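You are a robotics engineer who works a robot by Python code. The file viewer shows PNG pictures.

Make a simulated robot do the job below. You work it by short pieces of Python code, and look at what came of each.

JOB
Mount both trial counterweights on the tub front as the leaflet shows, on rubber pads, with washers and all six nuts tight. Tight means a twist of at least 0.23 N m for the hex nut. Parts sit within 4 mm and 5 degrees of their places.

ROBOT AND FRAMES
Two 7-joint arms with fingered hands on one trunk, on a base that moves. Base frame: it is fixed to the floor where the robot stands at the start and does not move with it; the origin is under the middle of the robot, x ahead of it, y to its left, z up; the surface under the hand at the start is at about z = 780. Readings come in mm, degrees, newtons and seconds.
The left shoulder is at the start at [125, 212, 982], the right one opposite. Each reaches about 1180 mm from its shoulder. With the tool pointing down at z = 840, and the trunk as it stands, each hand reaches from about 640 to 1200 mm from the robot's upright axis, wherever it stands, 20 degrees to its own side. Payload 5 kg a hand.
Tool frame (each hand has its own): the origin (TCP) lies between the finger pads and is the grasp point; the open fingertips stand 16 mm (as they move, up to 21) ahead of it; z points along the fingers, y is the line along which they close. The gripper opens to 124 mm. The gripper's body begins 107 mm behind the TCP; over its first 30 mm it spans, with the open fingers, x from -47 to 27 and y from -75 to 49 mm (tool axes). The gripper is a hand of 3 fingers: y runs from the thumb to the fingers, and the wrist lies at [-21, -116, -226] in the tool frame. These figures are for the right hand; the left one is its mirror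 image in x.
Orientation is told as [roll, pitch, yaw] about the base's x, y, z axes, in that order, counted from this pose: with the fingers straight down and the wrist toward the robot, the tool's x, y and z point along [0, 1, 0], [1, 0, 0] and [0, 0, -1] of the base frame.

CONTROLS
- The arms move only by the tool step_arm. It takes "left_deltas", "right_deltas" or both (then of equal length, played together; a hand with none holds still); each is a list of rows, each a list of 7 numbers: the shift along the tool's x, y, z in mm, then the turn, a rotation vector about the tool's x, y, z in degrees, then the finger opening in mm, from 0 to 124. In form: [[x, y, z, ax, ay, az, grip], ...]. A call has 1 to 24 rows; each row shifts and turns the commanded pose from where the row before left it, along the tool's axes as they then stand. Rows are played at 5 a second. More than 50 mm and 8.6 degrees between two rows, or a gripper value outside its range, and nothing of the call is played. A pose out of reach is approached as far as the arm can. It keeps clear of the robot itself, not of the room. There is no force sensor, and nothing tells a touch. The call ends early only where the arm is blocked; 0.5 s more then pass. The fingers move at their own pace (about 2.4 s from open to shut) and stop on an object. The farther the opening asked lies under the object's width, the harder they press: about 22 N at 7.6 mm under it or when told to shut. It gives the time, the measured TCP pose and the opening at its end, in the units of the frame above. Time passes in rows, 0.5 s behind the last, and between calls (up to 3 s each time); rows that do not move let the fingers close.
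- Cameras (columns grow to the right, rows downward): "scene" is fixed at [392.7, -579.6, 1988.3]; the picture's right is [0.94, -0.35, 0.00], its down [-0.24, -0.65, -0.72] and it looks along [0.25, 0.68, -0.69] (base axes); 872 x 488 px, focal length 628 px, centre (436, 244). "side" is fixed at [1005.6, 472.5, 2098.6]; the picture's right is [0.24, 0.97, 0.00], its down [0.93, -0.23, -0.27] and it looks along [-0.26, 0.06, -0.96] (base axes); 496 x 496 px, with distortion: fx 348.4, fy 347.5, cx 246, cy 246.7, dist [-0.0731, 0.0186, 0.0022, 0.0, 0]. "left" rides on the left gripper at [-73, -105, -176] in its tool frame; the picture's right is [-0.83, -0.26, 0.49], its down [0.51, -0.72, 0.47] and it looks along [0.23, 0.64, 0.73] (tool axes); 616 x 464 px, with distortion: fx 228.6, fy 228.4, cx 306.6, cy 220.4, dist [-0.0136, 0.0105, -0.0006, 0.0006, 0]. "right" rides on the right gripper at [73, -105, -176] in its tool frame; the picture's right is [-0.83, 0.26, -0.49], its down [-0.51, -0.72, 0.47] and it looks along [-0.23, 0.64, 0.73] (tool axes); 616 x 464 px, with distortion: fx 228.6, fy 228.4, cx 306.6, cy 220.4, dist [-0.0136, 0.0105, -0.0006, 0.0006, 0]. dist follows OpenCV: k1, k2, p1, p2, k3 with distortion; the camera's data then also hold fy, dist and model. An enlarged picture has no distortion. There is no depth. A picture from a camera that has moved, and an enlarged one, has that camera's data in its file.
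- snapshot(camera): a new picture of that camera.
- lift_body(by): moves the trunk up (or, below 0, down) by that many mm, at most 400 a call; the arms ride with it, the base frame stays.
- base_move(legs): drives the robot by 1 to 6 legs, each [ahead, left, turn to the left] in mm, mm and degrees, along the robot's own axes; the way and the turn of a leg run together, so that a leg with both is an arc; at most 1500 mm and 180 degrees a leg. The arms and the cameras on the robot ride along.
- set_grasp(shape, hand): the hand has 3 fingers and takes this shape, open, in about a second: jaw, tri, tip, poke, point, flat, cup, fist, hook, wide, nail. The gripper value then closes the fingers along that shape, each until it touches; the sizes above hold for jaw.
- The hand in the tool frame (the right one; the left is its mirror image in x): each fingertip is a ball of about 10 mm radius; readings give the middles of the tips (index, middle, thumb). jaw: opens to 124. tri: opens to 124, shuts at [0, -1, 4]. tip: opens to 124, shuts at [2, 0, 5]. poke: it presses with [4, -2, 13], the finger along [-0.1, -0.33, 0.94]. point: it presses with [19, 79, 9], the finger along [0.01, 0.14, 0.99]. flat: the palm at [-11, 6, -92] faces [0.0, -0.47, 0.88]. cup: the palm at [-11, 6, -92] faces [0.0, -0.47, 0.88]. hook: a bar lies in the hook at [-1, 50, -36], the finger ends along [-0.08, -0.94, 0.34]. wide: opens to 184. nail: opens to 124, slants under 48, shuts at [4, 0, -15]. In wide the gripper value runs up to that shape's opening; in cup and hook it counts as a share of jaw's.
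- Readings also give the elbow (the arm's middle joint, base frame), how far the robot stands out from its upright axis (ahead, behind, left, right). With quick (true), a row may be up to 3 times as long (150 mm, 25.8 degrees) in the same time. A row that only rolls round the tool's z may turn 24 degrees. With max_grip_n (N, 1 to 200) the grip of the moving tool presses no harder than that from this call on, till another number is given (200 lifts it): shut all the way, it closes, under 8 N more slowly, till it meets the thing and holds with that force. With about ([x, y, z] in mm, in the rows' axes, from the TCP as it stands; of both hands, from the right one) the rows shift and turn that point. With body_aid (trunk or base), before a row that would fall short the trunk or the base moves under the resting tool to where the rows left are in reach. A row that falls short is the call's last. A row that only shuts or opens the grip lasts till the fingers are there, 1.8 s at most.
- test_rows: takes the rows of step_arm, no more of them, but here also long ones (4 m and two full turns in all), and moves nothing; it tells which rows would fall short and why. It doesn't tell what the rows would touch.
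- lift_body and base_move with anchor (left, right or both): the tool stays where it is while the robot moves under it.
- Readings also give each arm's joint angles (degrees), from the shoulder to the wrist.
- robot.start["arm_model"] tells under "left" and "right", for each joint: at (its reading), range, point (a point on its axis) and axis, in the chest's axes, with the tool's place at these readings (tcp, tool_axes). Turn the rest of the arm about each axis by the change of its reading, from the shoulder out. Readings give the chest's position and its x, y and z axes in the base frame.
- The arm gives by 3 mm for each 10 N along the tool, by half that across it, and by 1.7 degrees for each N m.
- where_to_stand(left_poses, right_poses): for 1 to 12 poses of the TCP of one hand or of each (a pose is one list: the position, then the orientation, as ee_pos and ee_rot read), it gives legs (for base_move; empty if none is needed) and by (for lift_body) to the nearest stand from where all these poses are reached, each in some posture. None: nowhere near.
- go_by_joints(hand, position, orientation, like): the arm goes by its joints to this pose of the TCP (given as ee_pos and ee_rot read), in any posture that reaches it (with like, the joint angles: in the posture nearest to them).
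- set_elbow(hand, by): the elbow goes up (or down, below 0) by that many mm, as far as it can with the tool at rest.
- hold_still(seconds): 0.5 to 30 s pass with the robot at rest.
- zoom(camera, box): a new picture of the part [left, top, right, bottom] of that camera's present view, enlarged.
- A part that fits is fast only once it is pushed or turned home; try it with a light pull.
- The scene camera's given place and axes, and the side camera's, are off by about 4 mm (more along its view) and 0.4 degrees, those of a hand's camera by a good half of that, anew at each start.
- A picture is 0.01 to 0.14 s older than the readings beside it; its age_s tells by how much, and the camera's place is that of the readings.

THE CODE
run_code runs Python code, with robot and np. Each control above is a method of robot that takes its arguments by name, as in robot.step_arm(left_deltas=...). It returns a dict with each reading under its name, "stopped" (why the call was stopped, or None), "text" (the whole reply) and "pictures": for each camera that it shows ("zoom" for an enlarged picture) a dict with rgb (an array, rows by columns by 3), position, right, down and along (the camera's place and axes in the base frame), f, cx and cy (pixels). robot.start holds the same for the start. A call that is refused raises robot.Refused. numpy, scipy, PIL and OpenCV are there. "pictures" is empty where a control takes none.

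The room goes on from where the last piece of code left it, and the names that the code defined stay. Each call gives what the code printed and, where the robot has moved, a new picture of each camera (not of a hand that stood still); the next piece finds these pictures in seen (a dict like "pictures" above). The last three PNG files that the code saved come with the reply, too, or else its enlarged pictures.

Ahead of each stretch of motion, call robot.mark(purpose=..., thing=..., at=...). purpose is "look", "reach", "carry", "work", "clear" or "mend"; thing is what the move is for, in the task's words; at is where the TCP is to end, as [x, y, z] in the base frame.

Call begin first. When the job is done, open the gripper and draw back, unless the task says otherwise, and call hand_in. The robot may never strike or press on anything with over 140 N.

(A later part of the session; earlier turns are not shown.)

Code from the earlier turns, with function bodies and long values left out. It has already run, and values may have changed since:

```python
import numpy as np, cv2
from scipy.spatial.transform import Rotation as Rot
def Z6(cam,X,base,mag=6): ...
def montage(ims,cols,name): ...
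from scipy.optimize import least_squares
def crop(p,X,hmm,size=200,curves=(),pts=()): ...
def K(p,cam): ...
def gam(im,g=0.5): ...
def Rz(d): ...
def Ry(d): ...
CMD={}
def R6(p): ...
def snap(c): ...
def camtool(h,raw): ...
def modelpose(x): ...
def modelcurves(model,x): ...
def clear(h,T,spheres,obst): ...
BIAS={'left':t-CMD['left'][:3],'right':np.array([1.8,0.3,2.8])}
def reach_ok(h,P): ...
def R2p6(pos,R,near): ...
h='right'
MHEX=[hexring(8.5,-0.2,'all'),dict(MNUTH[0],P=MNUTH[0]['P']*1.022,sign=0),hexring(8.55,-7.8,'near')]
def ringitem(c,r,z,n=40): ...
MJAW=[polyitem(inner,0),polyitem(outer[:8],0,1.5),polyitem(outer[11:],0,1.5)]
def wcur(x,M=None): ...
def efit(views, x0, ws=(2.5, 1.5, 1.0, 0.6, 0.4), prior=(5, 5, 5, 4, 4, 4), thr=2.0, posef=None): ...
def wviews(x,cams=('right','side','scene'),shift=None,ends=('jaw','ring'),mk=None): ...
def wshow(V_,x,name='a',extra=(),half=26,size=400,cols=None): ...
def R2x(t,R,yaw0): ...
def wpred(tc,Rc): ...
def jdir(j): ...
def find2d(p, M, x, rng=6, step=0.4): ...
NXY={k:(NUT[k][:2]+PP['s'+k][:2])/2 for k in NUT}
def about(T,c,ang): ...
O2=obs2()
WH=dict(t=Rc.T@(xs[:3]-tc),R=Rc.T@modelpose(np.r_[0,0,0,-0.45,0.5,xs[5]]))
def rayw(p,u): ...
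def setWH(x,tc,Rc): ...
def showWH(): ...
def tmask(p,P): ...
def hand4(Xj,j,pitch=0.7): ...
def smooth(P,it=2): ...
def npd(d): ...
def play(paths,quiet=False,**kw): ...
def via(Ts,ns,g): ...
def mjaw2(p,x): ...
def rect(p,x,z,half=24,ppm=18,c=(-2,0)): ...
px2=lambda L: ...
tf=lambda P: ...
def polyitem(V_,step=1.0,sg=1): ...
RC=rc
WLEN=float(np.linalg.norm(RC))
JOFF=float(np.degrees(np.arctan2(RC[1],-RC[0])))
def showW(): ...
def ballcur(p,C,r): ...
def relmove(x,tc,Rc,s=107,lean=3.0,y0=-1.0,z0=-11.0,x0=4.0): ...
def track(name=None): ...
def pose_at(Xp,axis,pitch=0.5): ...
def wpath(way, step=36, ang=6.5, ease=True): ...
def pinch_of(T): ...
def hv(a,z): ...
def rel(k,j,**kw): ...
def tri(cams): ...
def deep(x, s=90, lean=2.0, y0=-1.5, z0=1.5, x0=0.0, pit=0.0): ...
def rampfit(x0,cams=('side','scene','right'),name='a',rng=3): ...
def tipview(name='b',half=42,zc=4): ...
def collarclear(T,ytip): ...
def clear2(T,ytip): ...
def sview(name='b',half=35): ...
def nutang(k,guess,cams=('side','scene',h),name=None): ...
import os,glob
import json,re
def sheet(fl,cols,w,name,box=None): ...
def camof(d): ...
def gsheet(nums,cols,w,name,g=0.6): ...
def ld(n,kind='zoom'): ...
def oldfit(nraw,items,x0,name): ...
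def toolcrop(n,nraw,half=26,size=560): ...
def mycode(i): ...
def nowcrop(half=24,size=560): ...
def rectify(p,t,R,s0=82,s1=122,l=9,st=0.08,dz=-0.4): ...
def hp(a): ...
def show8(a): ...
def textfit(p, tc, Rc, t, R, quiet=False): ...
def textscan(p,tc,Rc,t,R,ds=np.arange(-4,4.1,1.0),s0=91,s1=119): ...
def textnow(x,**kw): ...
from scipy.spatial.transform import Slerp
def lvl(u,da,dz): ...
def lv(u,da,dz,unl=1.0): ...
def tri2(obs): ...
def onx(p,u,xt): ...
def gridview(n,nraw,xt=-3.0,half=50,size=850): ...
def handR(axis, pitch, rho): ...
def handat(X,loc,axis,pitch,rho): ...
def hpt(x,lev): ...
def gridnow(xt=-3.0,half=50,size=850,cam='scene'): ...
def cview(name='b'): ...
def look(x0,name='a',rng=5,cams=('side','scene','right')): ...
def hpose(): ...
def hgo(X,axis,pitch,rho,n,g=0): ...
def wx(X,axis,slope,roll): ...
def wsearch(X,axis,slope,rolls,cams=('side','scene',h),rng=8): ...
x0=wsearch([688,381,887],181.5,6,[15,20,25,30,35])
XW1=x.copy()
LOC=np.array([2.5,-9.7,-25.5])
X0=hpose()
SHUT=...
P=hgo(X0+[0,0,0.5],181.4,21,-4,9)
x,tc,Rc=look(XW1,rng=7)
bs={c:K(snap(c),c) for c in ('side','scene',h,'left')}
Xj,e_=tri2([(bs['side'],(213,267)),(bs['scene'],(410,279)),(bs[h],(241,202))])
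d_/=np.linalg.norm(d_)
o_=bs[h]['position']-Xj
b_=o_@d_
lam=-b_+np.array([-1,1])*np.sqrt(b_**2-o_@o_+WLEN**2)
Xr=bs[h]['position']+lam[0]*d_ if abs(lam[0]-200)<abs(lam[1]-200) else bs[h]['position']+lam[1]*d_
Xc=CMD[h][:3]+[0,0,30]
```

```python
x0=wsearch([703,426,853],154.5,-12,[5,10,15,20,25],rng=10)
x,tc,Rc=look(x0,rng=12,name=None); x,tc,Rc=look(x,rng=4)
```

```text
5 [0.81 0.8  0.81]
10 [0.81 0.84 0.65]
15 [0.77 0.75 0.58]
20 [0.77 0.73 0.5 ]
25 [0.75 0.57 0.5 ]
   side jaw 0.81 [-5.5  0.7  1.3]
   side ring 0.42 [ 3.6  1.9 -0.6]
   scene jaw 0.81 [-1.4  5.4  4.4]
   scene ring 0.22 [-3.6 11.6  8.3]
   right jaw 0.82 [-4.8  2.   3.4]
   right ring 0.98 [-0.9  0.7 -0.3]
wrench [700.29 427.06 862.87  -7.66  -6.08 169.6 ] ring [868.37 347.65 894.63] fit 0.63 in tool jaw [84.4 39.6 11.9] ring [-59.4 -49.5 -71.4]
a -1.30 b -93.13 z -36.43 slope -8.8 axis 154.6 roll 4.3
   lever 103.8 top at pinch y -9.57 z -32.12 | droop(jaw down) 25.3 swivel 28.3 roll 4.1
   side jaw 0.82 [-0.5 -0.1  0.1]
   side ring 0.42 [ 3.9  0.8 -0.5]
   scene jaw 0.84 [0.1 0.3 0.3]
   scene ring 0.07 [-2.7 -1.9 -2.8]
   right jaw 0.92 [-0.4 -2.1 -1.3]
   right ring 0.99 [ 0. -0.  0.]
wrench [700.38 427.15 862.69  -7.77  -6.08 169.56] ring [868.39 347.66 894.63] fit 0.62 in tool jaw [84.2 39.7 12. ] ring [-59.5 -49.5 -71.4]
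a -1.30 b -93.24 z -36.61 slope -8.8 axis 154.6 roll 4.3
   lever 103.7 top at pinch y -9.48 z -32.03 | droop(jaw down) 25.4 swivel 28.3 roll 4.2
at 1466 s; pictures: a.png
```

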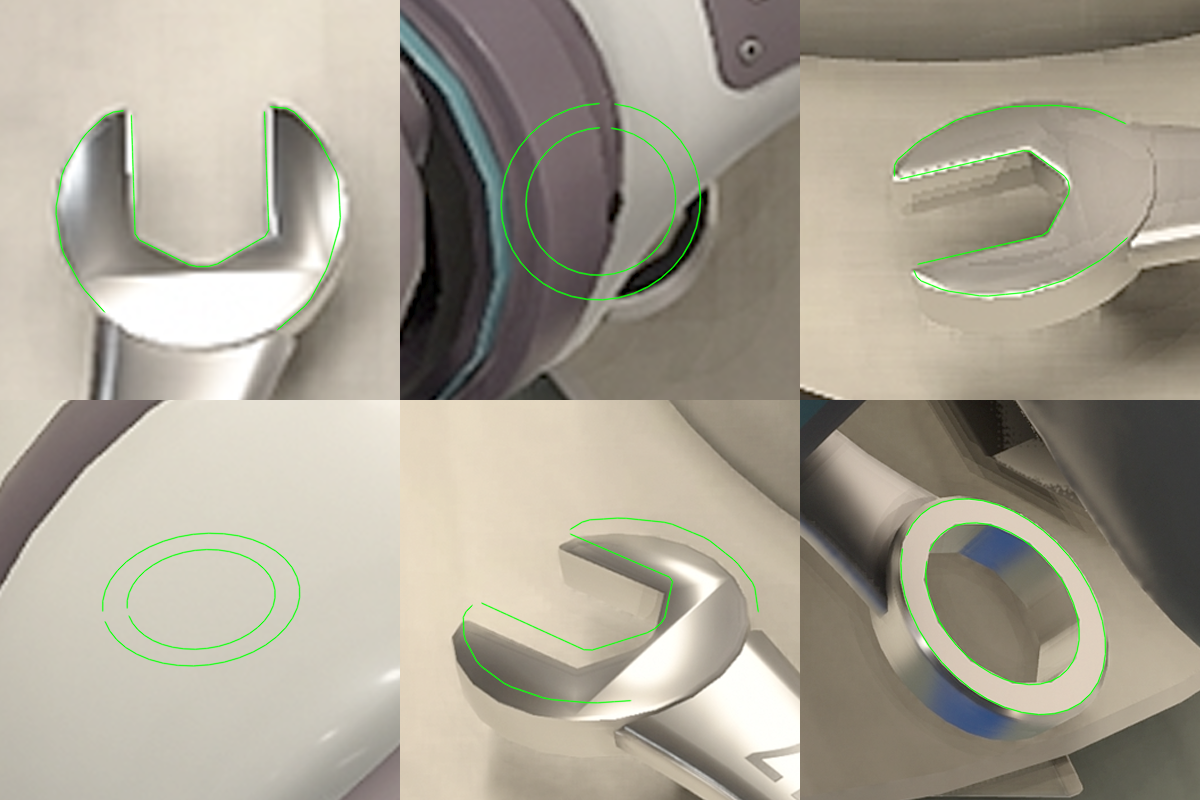

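```python
LEV=104.0
V_,raw=wviews(x,cams=(h,),mk=tmask); tc,Rc=camtool(h,raw)
def handfit(x0,rng=4,name='a'):
    V_,raw=wviews(x0,cams=(h,),mk=tmask); tc,Rc=camtool(h,raw); Rm=modelpose(x0); tg=[]
    V_[0]=(V_[0][0],mjaw2(V_[0][0],x0))+V_[0][2:]
    for (p,M,_,_),loc in zip(V_,(np.zeros(3),np.r_[RC,3])):
        D,s=find2d(p,M,x0,rng,0.3); X=x0[:3]+Rm@loc+D; v=X-p['position']; tg.append((loc,X,v/np.linalg.norm(v),s))
    x1=least_squares(lambda y:np.concatenate([np.cross(y[:3]+modelpose(y)@l-X,v)/0.3 for l,X,v,s in tg if s>0.5]+[(y-x0)/[3,3,3,2,2,3]]),x0).x
    xx,fr,info=efit(V_,x1,ws=(1.2,0.8,0.5,0.4),prior=(2,2,2,3,3,2))
    print('hand fit %.2f'%fr,[round(float(q[3]),2) for q in tg],(xx-x0).round(2))
    if name: wshow(V_,xx,name,size=600)
    return xx,tc,Rc
xh,tc,Rc=handfit(x); xh,tc,Rc=handfit(xh); setWH(xh,tc,Rc); showWH(); print(WH['t'].round(1), tc-CMD[h][:3])
an=nutang('F',11,name='b')
```

```text
hand fit 0.80 [0.85, 0.99] [-0.57 -1.83 -1.62 -0.03 -0.57  0.58]
hand fit 0.79 [0.85, 0.99] [ 0.   -0.02  0.    0.03 -0.02  0.01]
   lever 103.6 top at pinch y -10.21 z -31.17 | droop(jaw down) 26.0 swivel 27.7 roll 4.2
[84.2 38.  13.9] [-1.21 -1.12 -1.59]
F side 0.92 0.94 [-0.45  0.35] 5.3
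F scene 0.78 0.76 [ 0.05 -0.15] 3.5
F right 0.91 0.83 [ 0.5  -1.56] 4.4
at 1466 s; pictures: a.png, b.png
```

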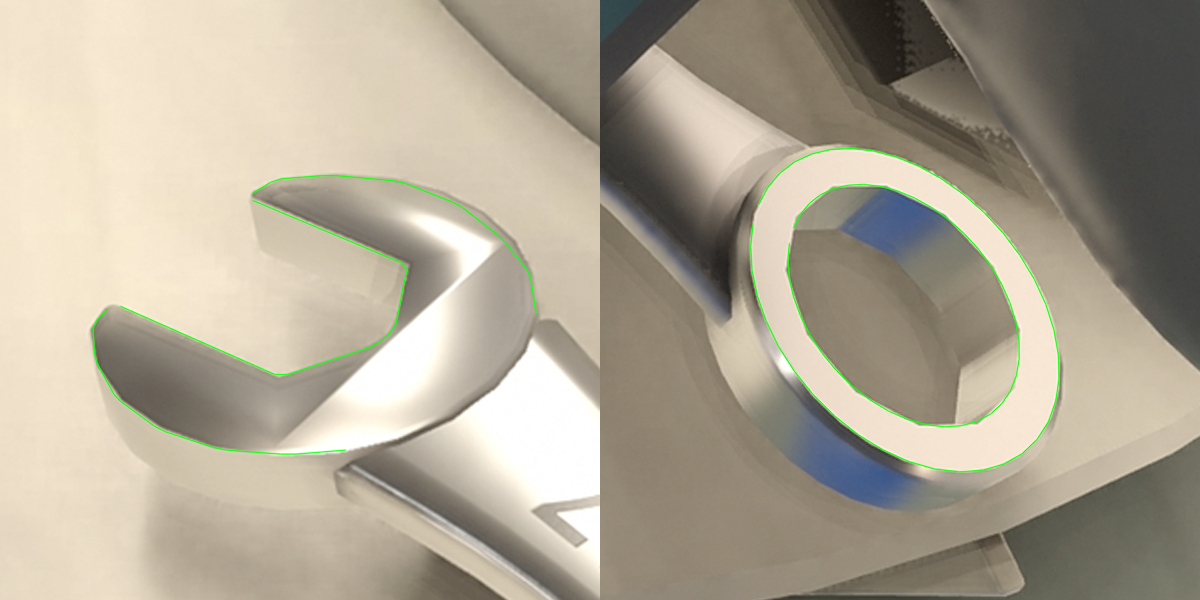

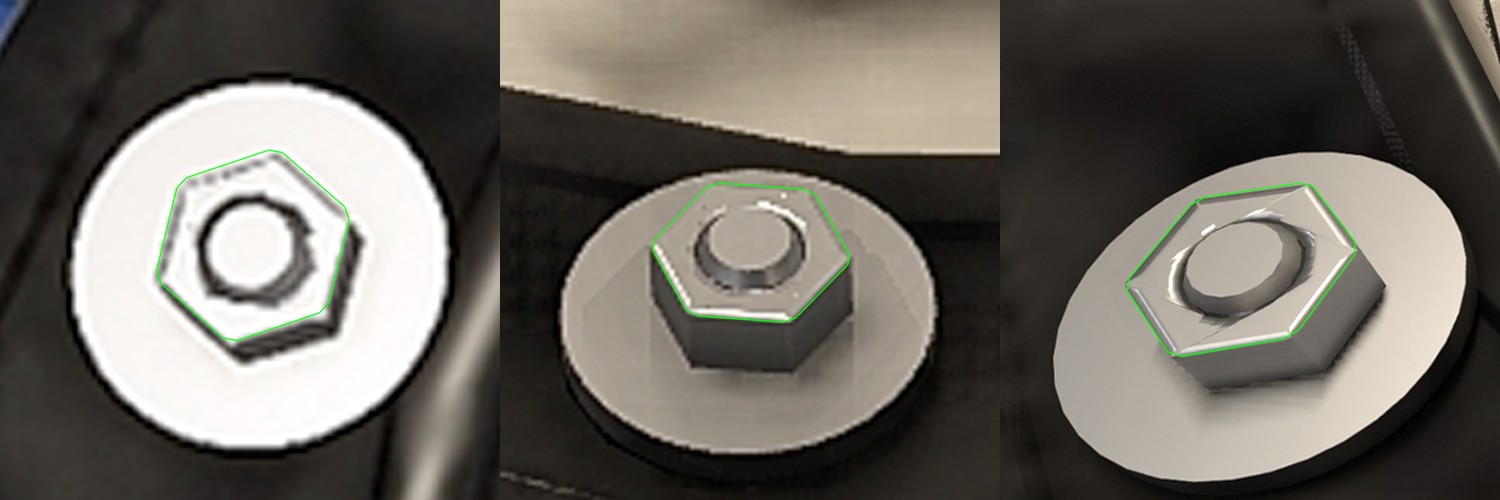

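```python
JN=214.4
def wat(a,b,z,j=None,pitch=0.0):
    j=JN if j is None else j; T=hand4(np.r_[NXY['F'],899.3+z]+a*jdir(JN)+b*jdir(JN+90),j,pitch); T[5]+=360*round((CMD[h][5]-T[5])/360); return T
TH1=wat(-27,0,6); print(CMD[h].round(1),TH1.round(1))
GPC=np.array([2.5,-10,-28.])
def ease(Ta,Tb,n,gp,zlead=0.0):
    Ra,Rb=R6(Ta[:6]),R6(Tb[:6]); S_=Slerp([0,1],Rot.from_matrix([Ra,Rb])); Xa,Xb=Ta[:3]+Ra@gp,Tb[:3]+Rb@gp; out=[]
    for u in np.linspace(0,1,n+1):
        s=0.5-0.5*np.cos(np.pi*u); R=S_(s).as_matrix(); X=Xa+s*(Xb-Xa); out.append(np.r_[R2p6(X-R@gp,R,Ta[5]+s*(Tb[5]-Ta[5])),0])
    return np.array(out)
def wreport(P,step=2,skip=()):
    for Q in P[::step]:
        R=R6(Q[:6]); t=Q[:3]+BIAS[h]+R@WH['t']; Rw=R@WH['R']; e=RC/WLEN; n=np.array([-e[1],e[0]])
        L=[np.r_[e*s+n*l,-6.0] for s in np.arange(25,176,10) for l in(-8,8)]+[np.r_[RC+13*np.array([np.cos(a),np.sin(a)]),-8.2] for a in np.arange(0,6.28,0.6)]+[np.r_[p[:2],-7] for m in MJAW for p in m['P'][::6]]
        pts=np.array(L)@Rw.T+t; b=min((round(float(f(X)),1),k) for X in pts for k,f in O2.items() if k in('tub','near','far','collar','nutE','nutF') and k not in skip)
        c=clear(h,np.r_[Q[:3]+BIAS[h],Q[3:6]],SHUT,{k:f for k,f in O2.items() if k in('tub','near','far','collar','nutE','nutF','leaf')})
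        print(Q[:6].round(0),'jaw',t.round(0),'wrench',b,'hand',round(float(c[0]),1),c[1])
# first level and rise, then swing
Xm=xh[:3].copy(); Xm[2]=906; TM1=hand4(Xm+[-1,-6,0],xh[5]+4,0.0); TM1[5]+=360*round((CMD[h][5]-TM1[5])/360)
P=np.vstack([ease(CMD[h][:6],TM1,8,GPC),ease(TM1,TH1,12,GPC)[1:]]); wreport(P); reach_ok(h,P)
PS=np.array([np.r_[about(wat(-2,0,-0.5),NXY['F'],-d),0] for d in np.arange(0,76,5)]); wreport(PS,3,skip=('nutF',)); reach_ok(h,np.vstack([P[-1],PS]))
```

```text
[786.3 391.3 847.8  -4.6  20.9  92.1   0. ] [786.8 385.3 875.6 -17.4  21.6 138. ]
[786. 391. 848.  -5.  21.  92.] jaw [700. 426. 863.] wrench (13.9, 'tub') hand 14.9 tub
[786. 392. 852.  -4.  22.  93.] jaw [700. 426. 869.] wrench (20.6, 'tub') hand 19.2 tub
[785. 392. 862.  -2.  24.  95.] jaw [699. 423. 885.] wrench (31.9, 'far') hand 28.8 tub
[784. 393. 872.  -0.  27.  97.] jaw [699. 420. 900.] wrench (31.0, 'far') hand 38.4 tub
[784. 393. 876.   1.  28.  98.] jaw [699. 419. 906.] wrench (30.8, 'far') hand 40.4 far
[784. 392. 876.  -1.  28. 100.] jaw [698. 415. 906.] wrench (26.6, 'far') hand 41.4 far
[784. 391. 876.  -4.  27. 108.] jaw [696. 403. 906.] wrench (16.0, 'far') hand 42.2 tub
[785. 389. 876.  -9.  26. 118.] jaw [695. 385. 906.] wrench (10.0, 'far') hand 42.0 tub
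[785. 387. 876. -13.  24. 128.] jaw [698. 368. 905.] wrench (6.6, 'nutF') hand 41.8 far
[786. 386. 876. -16.  22. 135.] jaw [703. 355. 905.] wrench (3.3, 'nutF') hand 38.9 far
[787. 385. 876. -17.  22. 138.] jaw [704. 351. 905.] wrench (5.2, 'nutF') hand 38.0 far
[766. 371. 869. -17.  22. 138.] jaw [684. 337. 899.] wrench (4.4, 'near') hand 30.4 near
[772. 348. 869. -11.  25. 123.] jaw [684. 336. 899.] wrench (4.4, 'near') hand 21.6 near
[773. 324. 869.  -4.  27. 108.] jaw [684. 336. 899.] wrench (4.4, 'near') hand 14.1 near
[767. 301. 869.   3.  28.  93.] jaw [684. 335. 899.] wrench (4.4, 'near') hand 10.9 near
[755. 281. 869.  10.  26.  78.] jaw [683. 334. 899.] wrench (4.4, 'near') hand 9.5 near
[738. 264. 869.  16.  22.  63.] jaw [683. 334. 899.] wrench (4.4, 'near') hand 20.5 near
at 1466 s; pictures: scene, side
```

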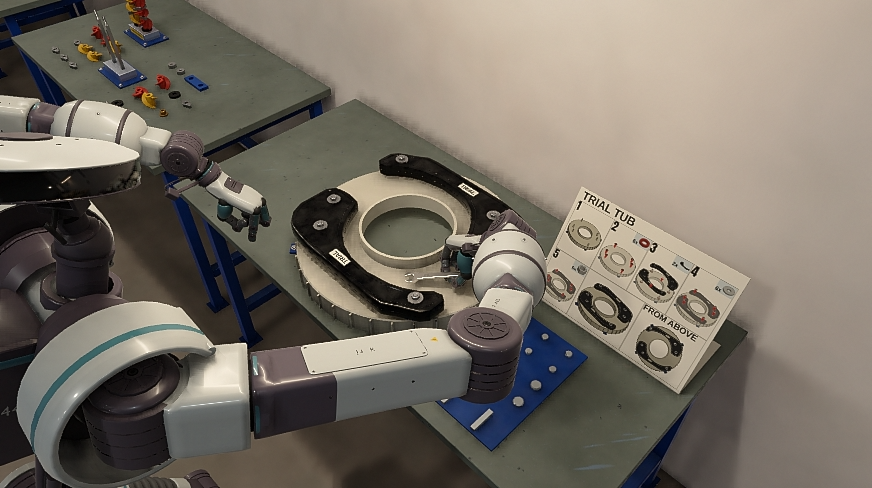

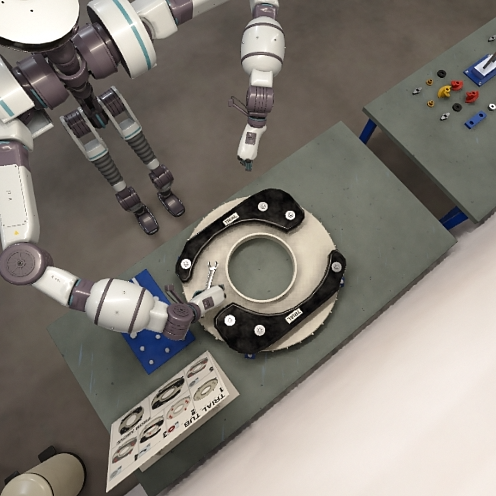

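```python
robot.mark(purpose='carry',thing='wrench to hex nut',at=[float(v) for v in TH1[:3].round(0)])
play({h:ease(CMD[h][:6],TM1,9,GPC)})
def inhand(rng=6,name='a'):
    tc,Rc=camtool(h,snap(h)); x,tc,Rc=handfit(wpred(tc,Rc),rng=rng,name=None); x,tc,Rc=handfit(x,rng=2,name=name); setWH(x,tc,Rc); showWH()
    Rm=modelpose(x); e=-Rm@np.r_[RC,0]/WLEN; print('   world: jaw',x[:3].round(1),'dir %.1f slope %.1f roll %.1f'%(x[5]%360,np.degrees(np.arcsin(e[2])),np.degrees(np.arcsin(np.cross(Rm[:,2],e)[2]))),'in hand',WH['t'].round(1))
    return x,tc,Rc
x,tc,Rc=inhand(rng=10)
```

```text
t 1468.7 right at [785.   393.8  875.1    0.82  27.81  97.78] err [ 0.82  1.09 -1.18  0.11  0.1   0.07] grip 0.0 tips [[6.9, 5.4, -15.2], [-12.2, -2.5, -70.7], [2.1, -6.9, -17.0]] q [97.4, 28.5, -91.1, 60.6, 132.9, -65.7, -49.7] elbow [657.1, -57.5, 1168.9]
hand fit 0.86 [0.9, 1.0] [-0.1  -0.2  -0.04 -0.09 -0.04  0.08]
hand fit 0.85 [0.89, 1.0] [-0.01 -0.04  0.06 -0.01  0.03  0.01]
   lever 103.8 top at pinch y -10.34 z -31.30 | droop(jaw down) 26.0 swivel 27.6 roll 4.3
   world: jaw [699.2 419.3 905.5] dir 174.2 slope 0.2 roll -0.0 in hand [84.4 37.8 13.9]
at 1469 s; pictures: scene, right, side, a.png
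```

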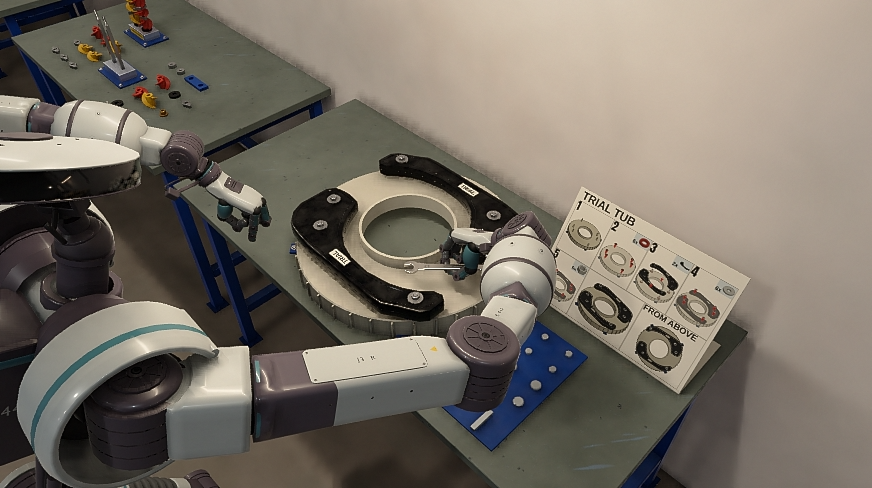

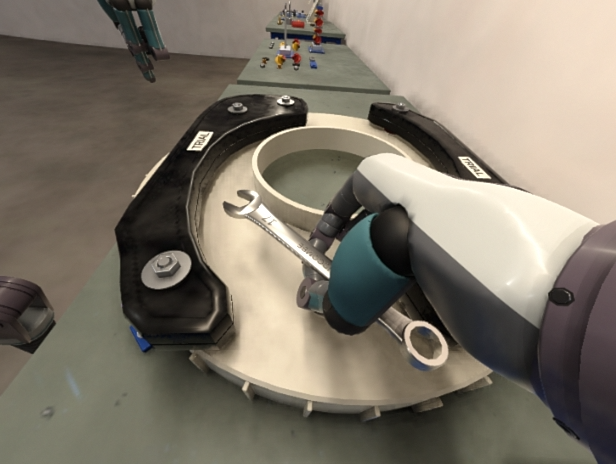

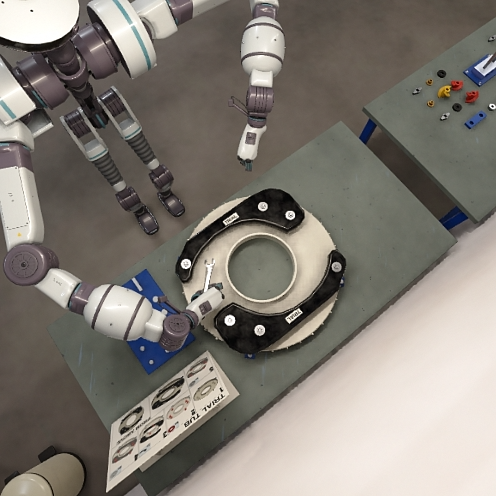

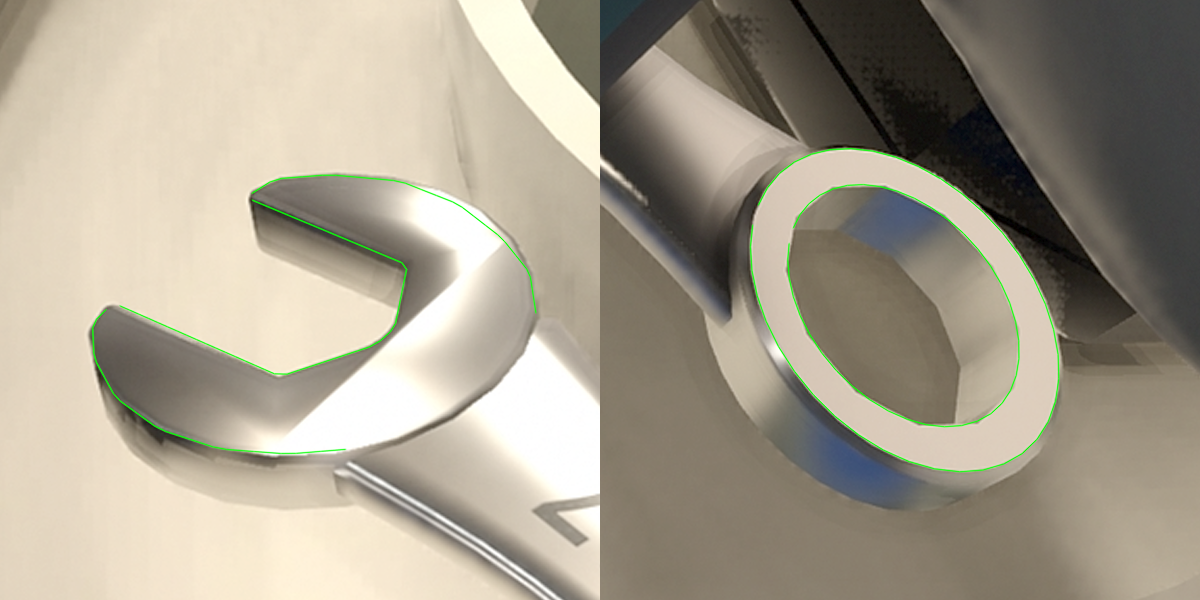

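```python
TH1=wat(-26,0,5)
P=ease(CMD[h][:6],TH1,13,GPC); play({h:P})
x,tc,Rc=inhand(name=None)
o=rel('F',JN)
```

```text
t 1471.8 right at [785.6  386.2  874.7  -17.44  21.5  137.9 ] err [-0.28  1.26  0.2  -0.17 -0.2   0.01] grip 0.0 tips [[6.9, 5.4, -15.2], [-12.2, -2.5, -70.7], [2.1, -6.9, -17.0]] q [98.9, 6.3, -92.9, 25.0, 127.8, -103.8, -86.2] elbow [624.5, 126.5, 1166.3]
hand fit 0.00 [0.07, 0.03] [-0.03 -0.09 -0.    0.    0.01 -0.22]
hand fit 0.03 [0.05, 0.03] [ 0.47 -0.32 -0.68 -0.49  0.06  0.65]
   lever 102.7 top at pinch y -9.84 z -30.02 | droop(jaw down) 25.9 swivel 27.2 roll 4.6
   world: jaw [702.6 350.  903.3] dir 214.7 slope 0.2 roll 0.8 in hand [84.1 37.2 14.4]
in hand: jaw [81.34 40.82 20.99] ring [-40.89 -72.98 -66.62] turn [-3.56 -3.8   9.6 ] fit 0.06 [0.06, 0.03] t 1471.8
   lever 102.7 top at pinch y -9.84 z -30.02 | droop(jaw down) 25.9 swivel 27.2 roll 4.6
   right jaw 1.00 1.00 nut 0.02 0.00 nut off [-2.45 -3.25] ang 189.9 rel a -27.30 b -5.47 z -2.74
   side jaw 0.69 0.55 nut 0.91 0.63 nut off [0.14 0.01] ang 186.2 rel a -23.06 b -0.88 z -3.14
   scene no jaw 0.30 0.17
F: along -27.49 lateral -0.66 top -0.92 | jaw dir -155.70 nut dir 219.83 | tilt [ 0.3 -3.1] res 19.9 d [3.7  1.43 1.82]
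at 1472 s; pictures: scene, right, side, a.png
```

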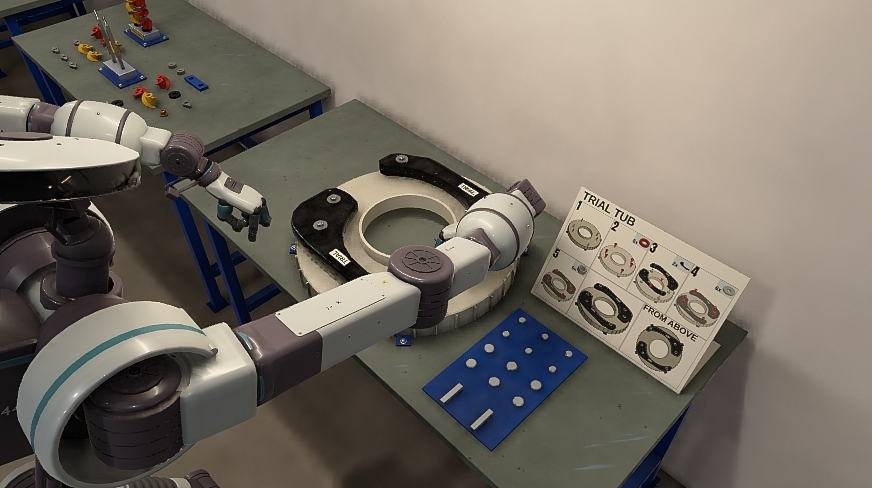

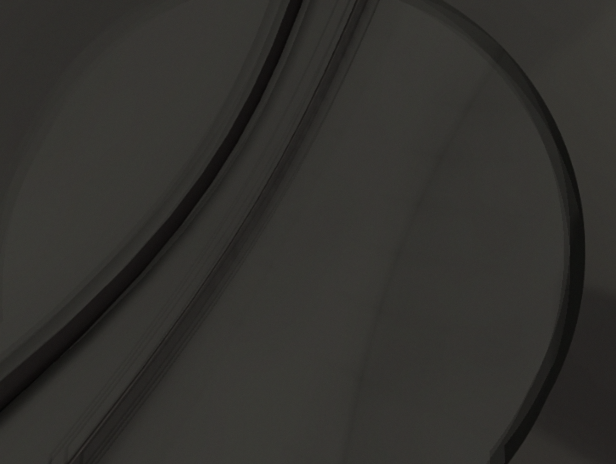

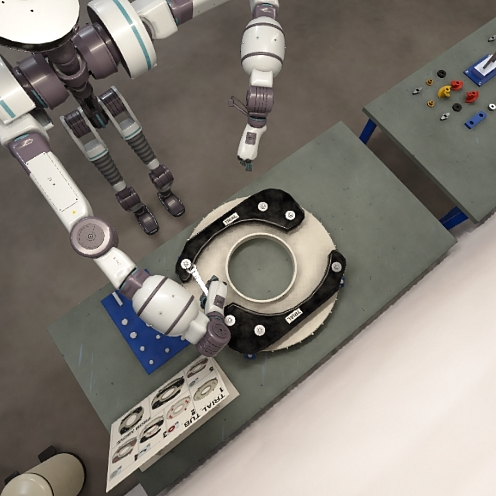

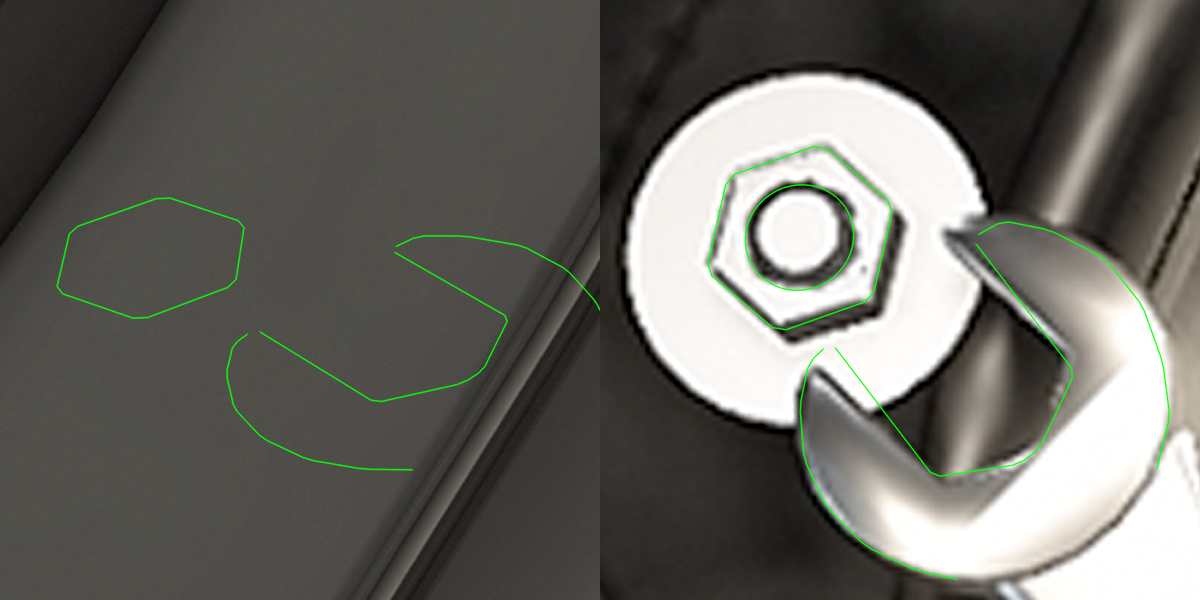

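```python
# restore the in-hand pose from the last clear pictures
js=sorted(glob.glob('pics/*.json'),key=lambda f:int(re.findall(r'\d+',f)[0])); META=[(int(re.findall(r'\d+',f)[0]),f,json.load(open(f))) for f in js]
good=[(n,f) for n,f,d in META[-90:] if f.endswith('_right.json')]; print([(n,np.round(d['position'])) for n,f,d in META[-60:] if f.endswith('_right.json')])
Xn=np.r_[NXY['F'],899.3]; Xc=Xn-12*jdir(JN)
q1=K(Z6('side',Xc,K(snap('side'),'side'),6),'side'); q2=K(Z6('left',Xc,K(snap('left'),'left'),6),'left')
tc,Rc=camtool(h,snap(h)); xp=wpred(tc,Rc); print(xp.round(1))
montage([gam(crop(q,Xc,34,850,wcur(xp)+modelcurves(MHEX,np.r_[Xn,0,0,4.4])[:2])[0],g_) for q,g_ in ((q1,0.9),(q2,0.7))],2,'a')
```

```text
[(6064, array([ 785.,  298., 1043.])), (6067, array([ 785.,  298., 1043.])), (6070, array([ 785.,  298., 1043.])), (6073, array([ 785.,  298., 1043.])), (6080, array([ 785.,  298., 1043.])), (6084, array([ 785.,  298., 1043.])), (6086, array([ 815.,  277., 1057.])), (6087, array([ 815.,  277., 1057.])), (6090, array([ 815.,  277., 1057.])), (6093, array([ 815.,  277., 1057.])), (6095, array([ 882.,  316., 1056.])), (6096, array([ 882.,  316., 1056.])), (6099, array([ 882.,  316., 1056.])), (6102, array([ 882.,  316., 1056.])), (6103, array([ 882.,  316., 1056.])), (6110, array([ 882.,  316., 1056.]))]
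[ 702.6  350.   903.3   -0.8   -0.1 -145.3]
at 1472 s; pictures: a.png
```

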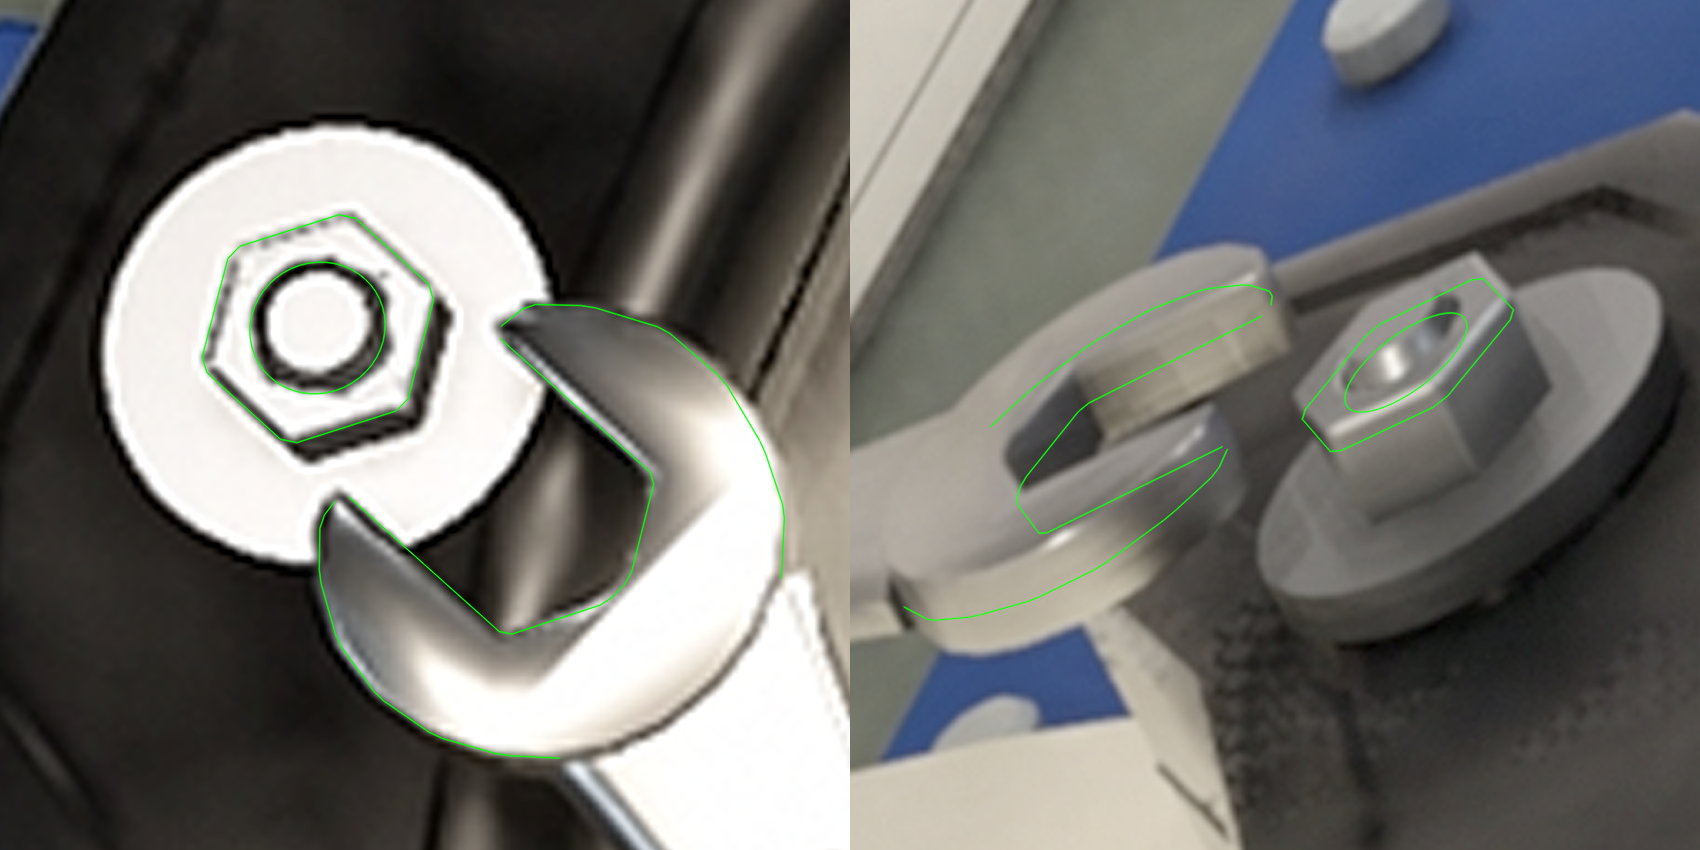

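```python
def nutoff(c,ang):
    q=K(Z6(c,Xn,K(snap(c),c),6),c); q['cam']=c; x0=np.r_[Xn,0,0,ang]
    D,s=find2d(q,MHEX[:1],x0,4,0.2); x0[:3]+=D
    xn,fr,_=efit([(q,MHEX[:1],0.2,None)],x0,ws=(0.7,0.5,0.4),prior=(1,1,1,0.001,0.001,1.0))
    if c=='side':
        xq,frq,_=efit([(q,[MHEX[1],ringitem([0,0],3.9,1.3)],0.2,None)],xn,ws=(0.7,0.5),prior=(1,1,0.001,0.001,0.001,0.001)); print('  stud',(xq[:3]-xn[:3]).round(2),round(frq,2))
        if frq>0.6: xn[:3]=0.6*xq[:3]+0.4*xn[:3]
    print(c,round(s,2),round(fr,2),(xn[:3]-Xn).round(2),round(xn[5],1)); return xn[:3]-Xn,gam(crop(q,Xn,22,600,modelcurves(MHEX,xn)[:2])[0],0.8)
NOFF={}; ims=[]
for c in ('side','left'): NOFF[c],im=nutoff(c,4.4); ims.append(im)
NOFF['scene']=np.array([0.0,0.0,0.0])
montage(ims,2,'b')
def jfit(x0,cams=('side','left'),rng=4,name='a',jn=None,free=0.3):
    jn=JN if jn is None else jn; V_=[]; tg=[]
    for c in cams:
        q=K(Z6(c,x0[:3],K(snap(c),c),6),c); q['cam']=c; q['position']=q['position']-NOFF[c]; q['X']=0.5*(x0[:3]+Xn)
        M=mjaw2(q,x0) if c=='left' else MJAW; D,s=find2d(q,M,x0,rng,0.25); X=x0[:3]+D; r=X-q['position']
        if s>0.55: tg.append((X,r/np.linalg.norm(r))); V_.append((q,M,0.25,None))
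        else: print('  ',c,'no jaw',round(s,2))
    x1=x0.copy(); x1[:3]=least_squares(lambda y:np.concatenate([np.cross(y-X,r)/0.3 for X,r in tg]+[(y-x0[:3])/3]),x0[:3]).x
    xx,fr,info=efit(V_,x1,ws=(1.0,0.7,0.5),prior=(1,1,1,free,free,free*2)); r=xx[:3]-Xn
    print('along %.2f lateral %.2f top %.2f | dir %.2f tilt'%(r@jdir(jn),r@jdir(jn+90),r[2],xx[5]%360),xx[3:5].round(1),'fit %.2f'%fr)
    if name: montage([gam(crop(v[0],v[0]['X'],30,580 if len(V_)>2 else 800,wcur(xx)+modelcurves(MHEX,np.r_[Xn,0,0,jn-30])[:1])[0],0.8) for v in V_],len(V_),name)
    return xx
xj=jfit(xp)
```

```text
stud [ 0.62 -0.    0.  ] 0.73
side 0.87 0.78 [-0.04  0.35  0.13] 4.7
left 0.96 0.8 [-14.75   8.81   8.08] 4.0
along -24.79 lateral 0.64 top 5.54 | dir 215.54 tilt [0.9 0.5] fit 0.72
at 1472 s; pictures: b.png, a.png
```

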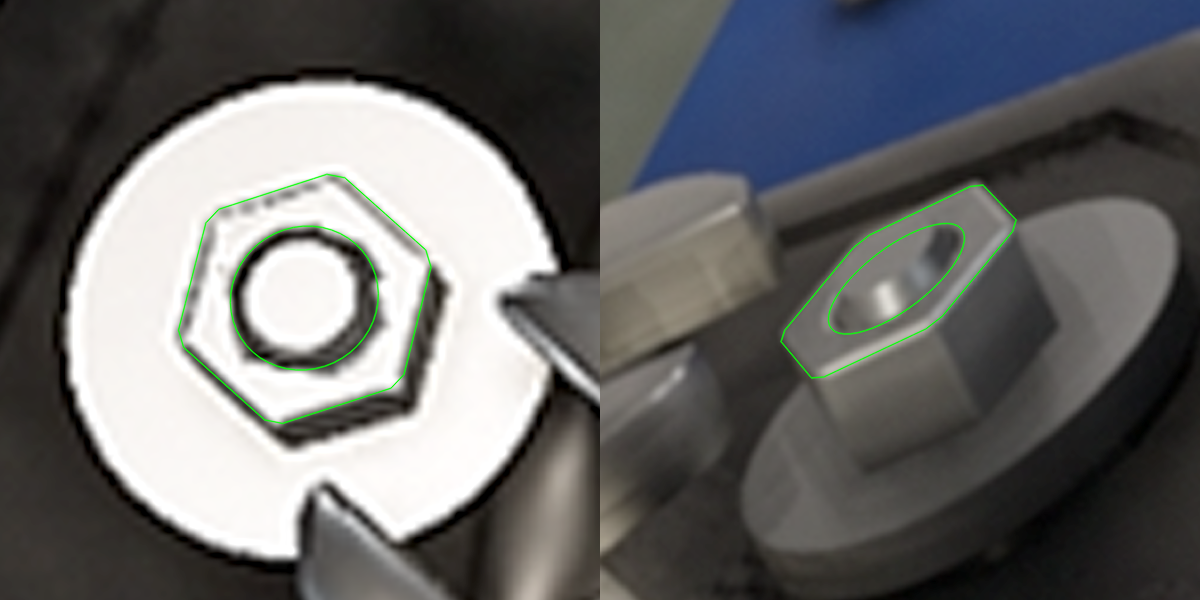

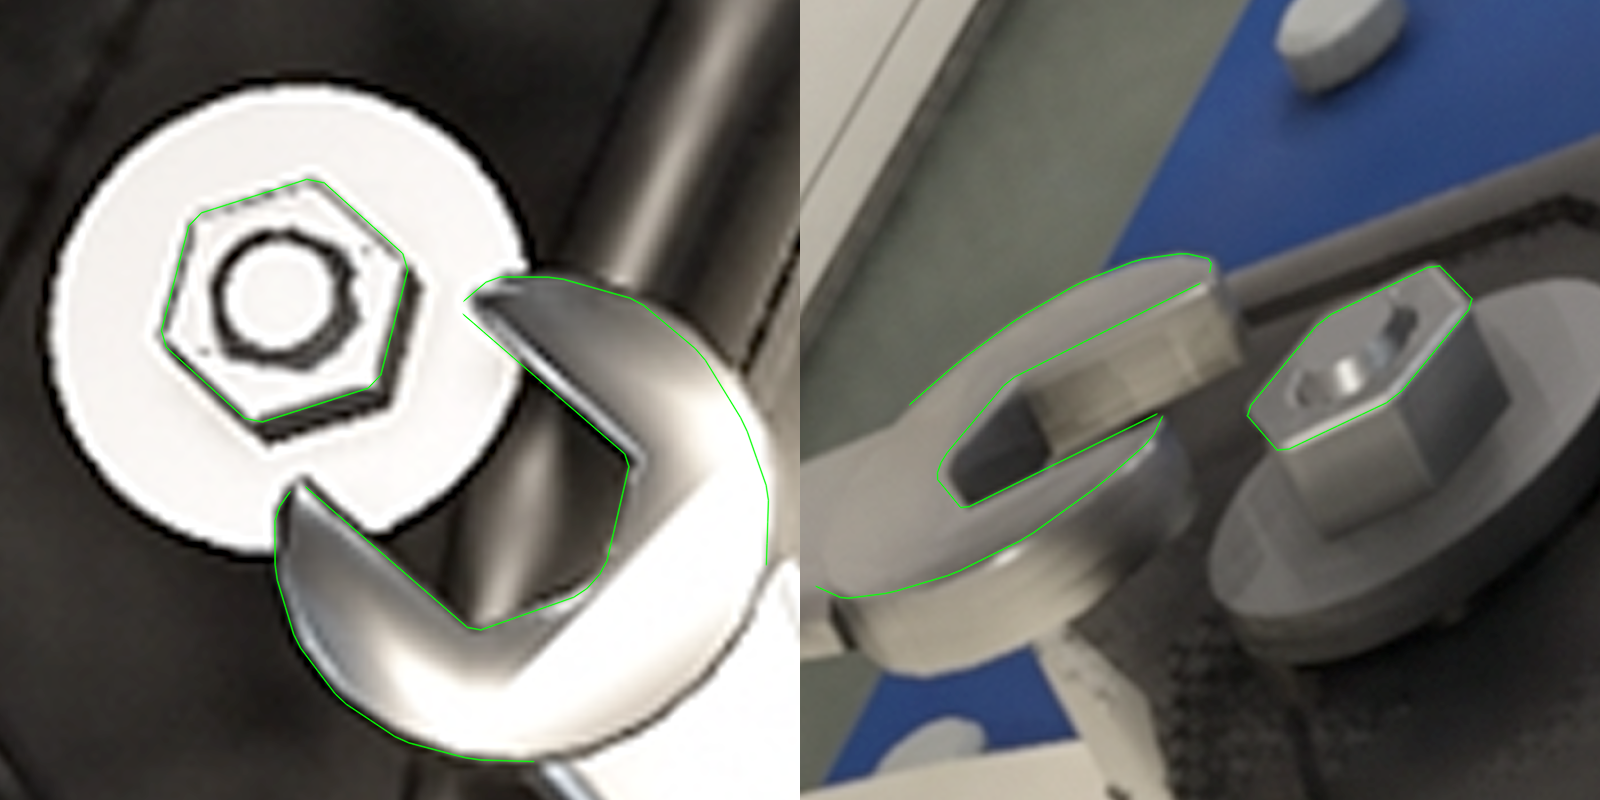

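```python
pl0=K(snap('left'),'left')['position']; v=(Xn-pl0)/np.linalg.norm(Xn-pl0); w=Xn+NOFF['left']-pl0; w=w/(w@v)*np.linalg.norm(Xn-pl0); NOFF['left']=pl0+w-Xn; print(NOFF)
xj=jfit(xp); xj=jfit(xj,rng=1.5)
```

```text
{'side': array([-0.04,  0.35,  0.13]), 'left': array([ 0.19, -0.58,  1.19]), 'scene': array([0., 0., 0.])}
along -25.16 lateral 0.54 top 5.67 | dir 214.92 tilt [ 0.1 -0.1] fit 0.79
along -25.06 lateral 0.53 top 5.70 | dir 214.94 tilt [ 0.1 -0.1] fit 0.79
at 1472 s; pictures: a.png
```

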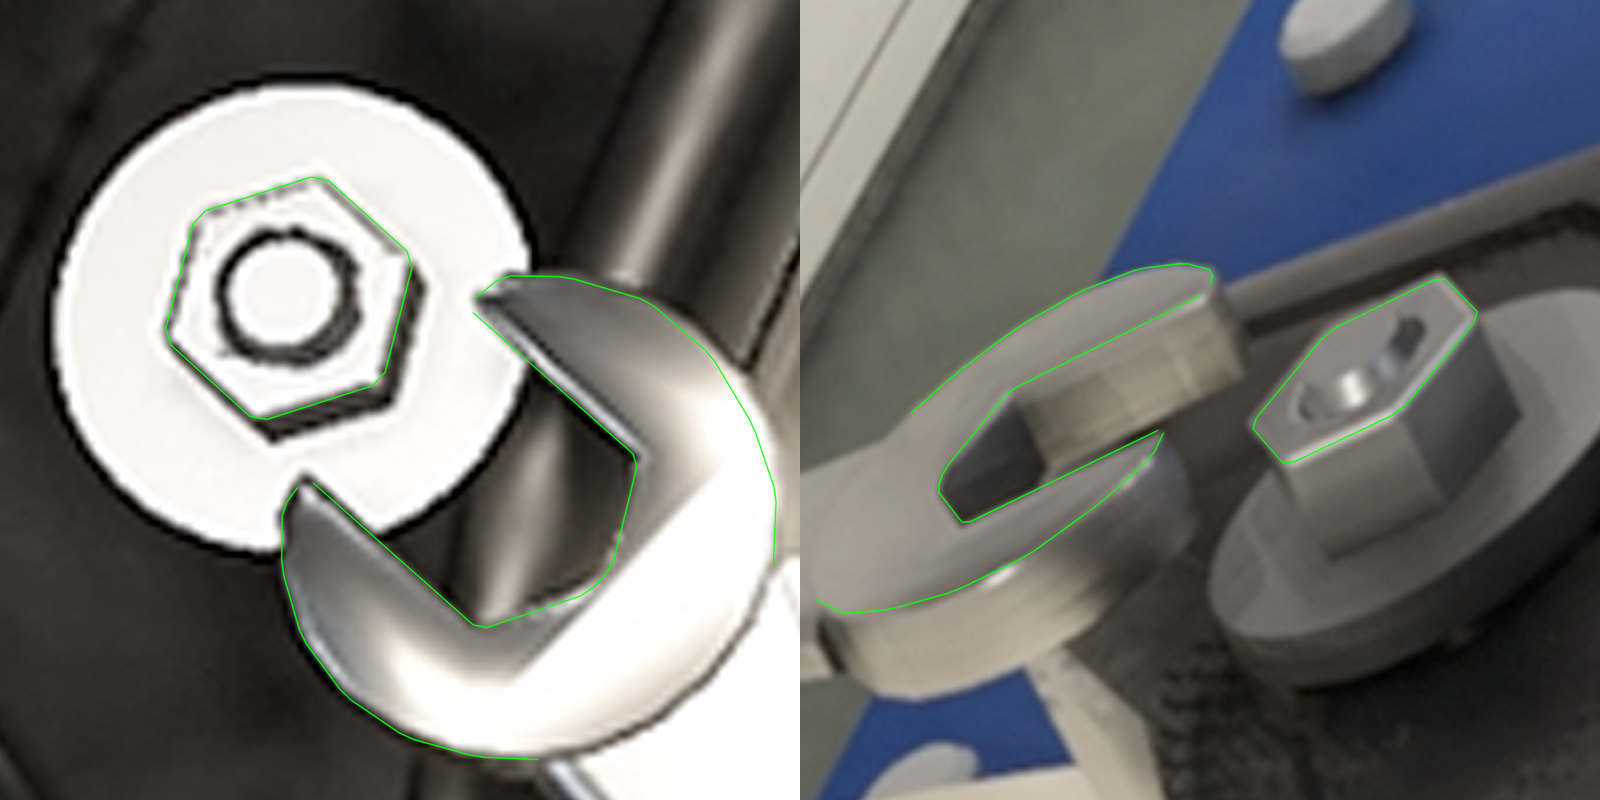

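```python
def jmove(xj,a,b,z,j=None,n=4):
    T0=CMD[h][:6].copy(); j=JN if j is None else j; dj=(j-xj[5]+180)%360-180
    Xd=Xn+a*jdir(JN)+b*jdir(JN+90)+[0,0,z]; T=about(T0,xj[:2],dj); T[:3]+=Xd-xj[:3]
    return ease(T0,T,n,GPC),np.r_[Xd,xj[3:5],xj[5]+dj]
P,xp=jmove(xj,-18.7,0.0,0.2,n=5); print(P[-1]-P[0])
robot.mark(purpose='work',thing='wrench onto hex nut',at=[float(v) for v in wat(-2,0,0)[:3].round(0)])
play({h:P}); xj=jfit(xp,rng=3); xj=jfit(xj,rng=1)
```

```text
[-5.22 -3.93 -5.5   0.2   0.16 -0.54  0.  ]
t 1472.9 right at [779.5  380.4  868.1  -17.41  21.61 137.25] err [-1.16 -0.61 -0.9  -0.35 -0.25 -0.1 ] grip 0.0 tips [[6.9, 5.4, -15.2], [-12.2, -2.5, -70.7], [2.1, -6.9, -17.0]] q [99.1, 8.8, -94.9, 29.9, 129.9, -101.3, -84.5] elbow [631.8, 104.5, 1165.2]
along -17.91 lateral 0.47 top -1.22 | dir 216.76 tilt [-0.3 -0.2] fit 0.68
along -18.00 lateral 0.48 top -1.16 | dir 215.75 tilt [-0.4 -0.2] fit 0.71
at 1473 s; pictures: scene, right, side, a.png
```

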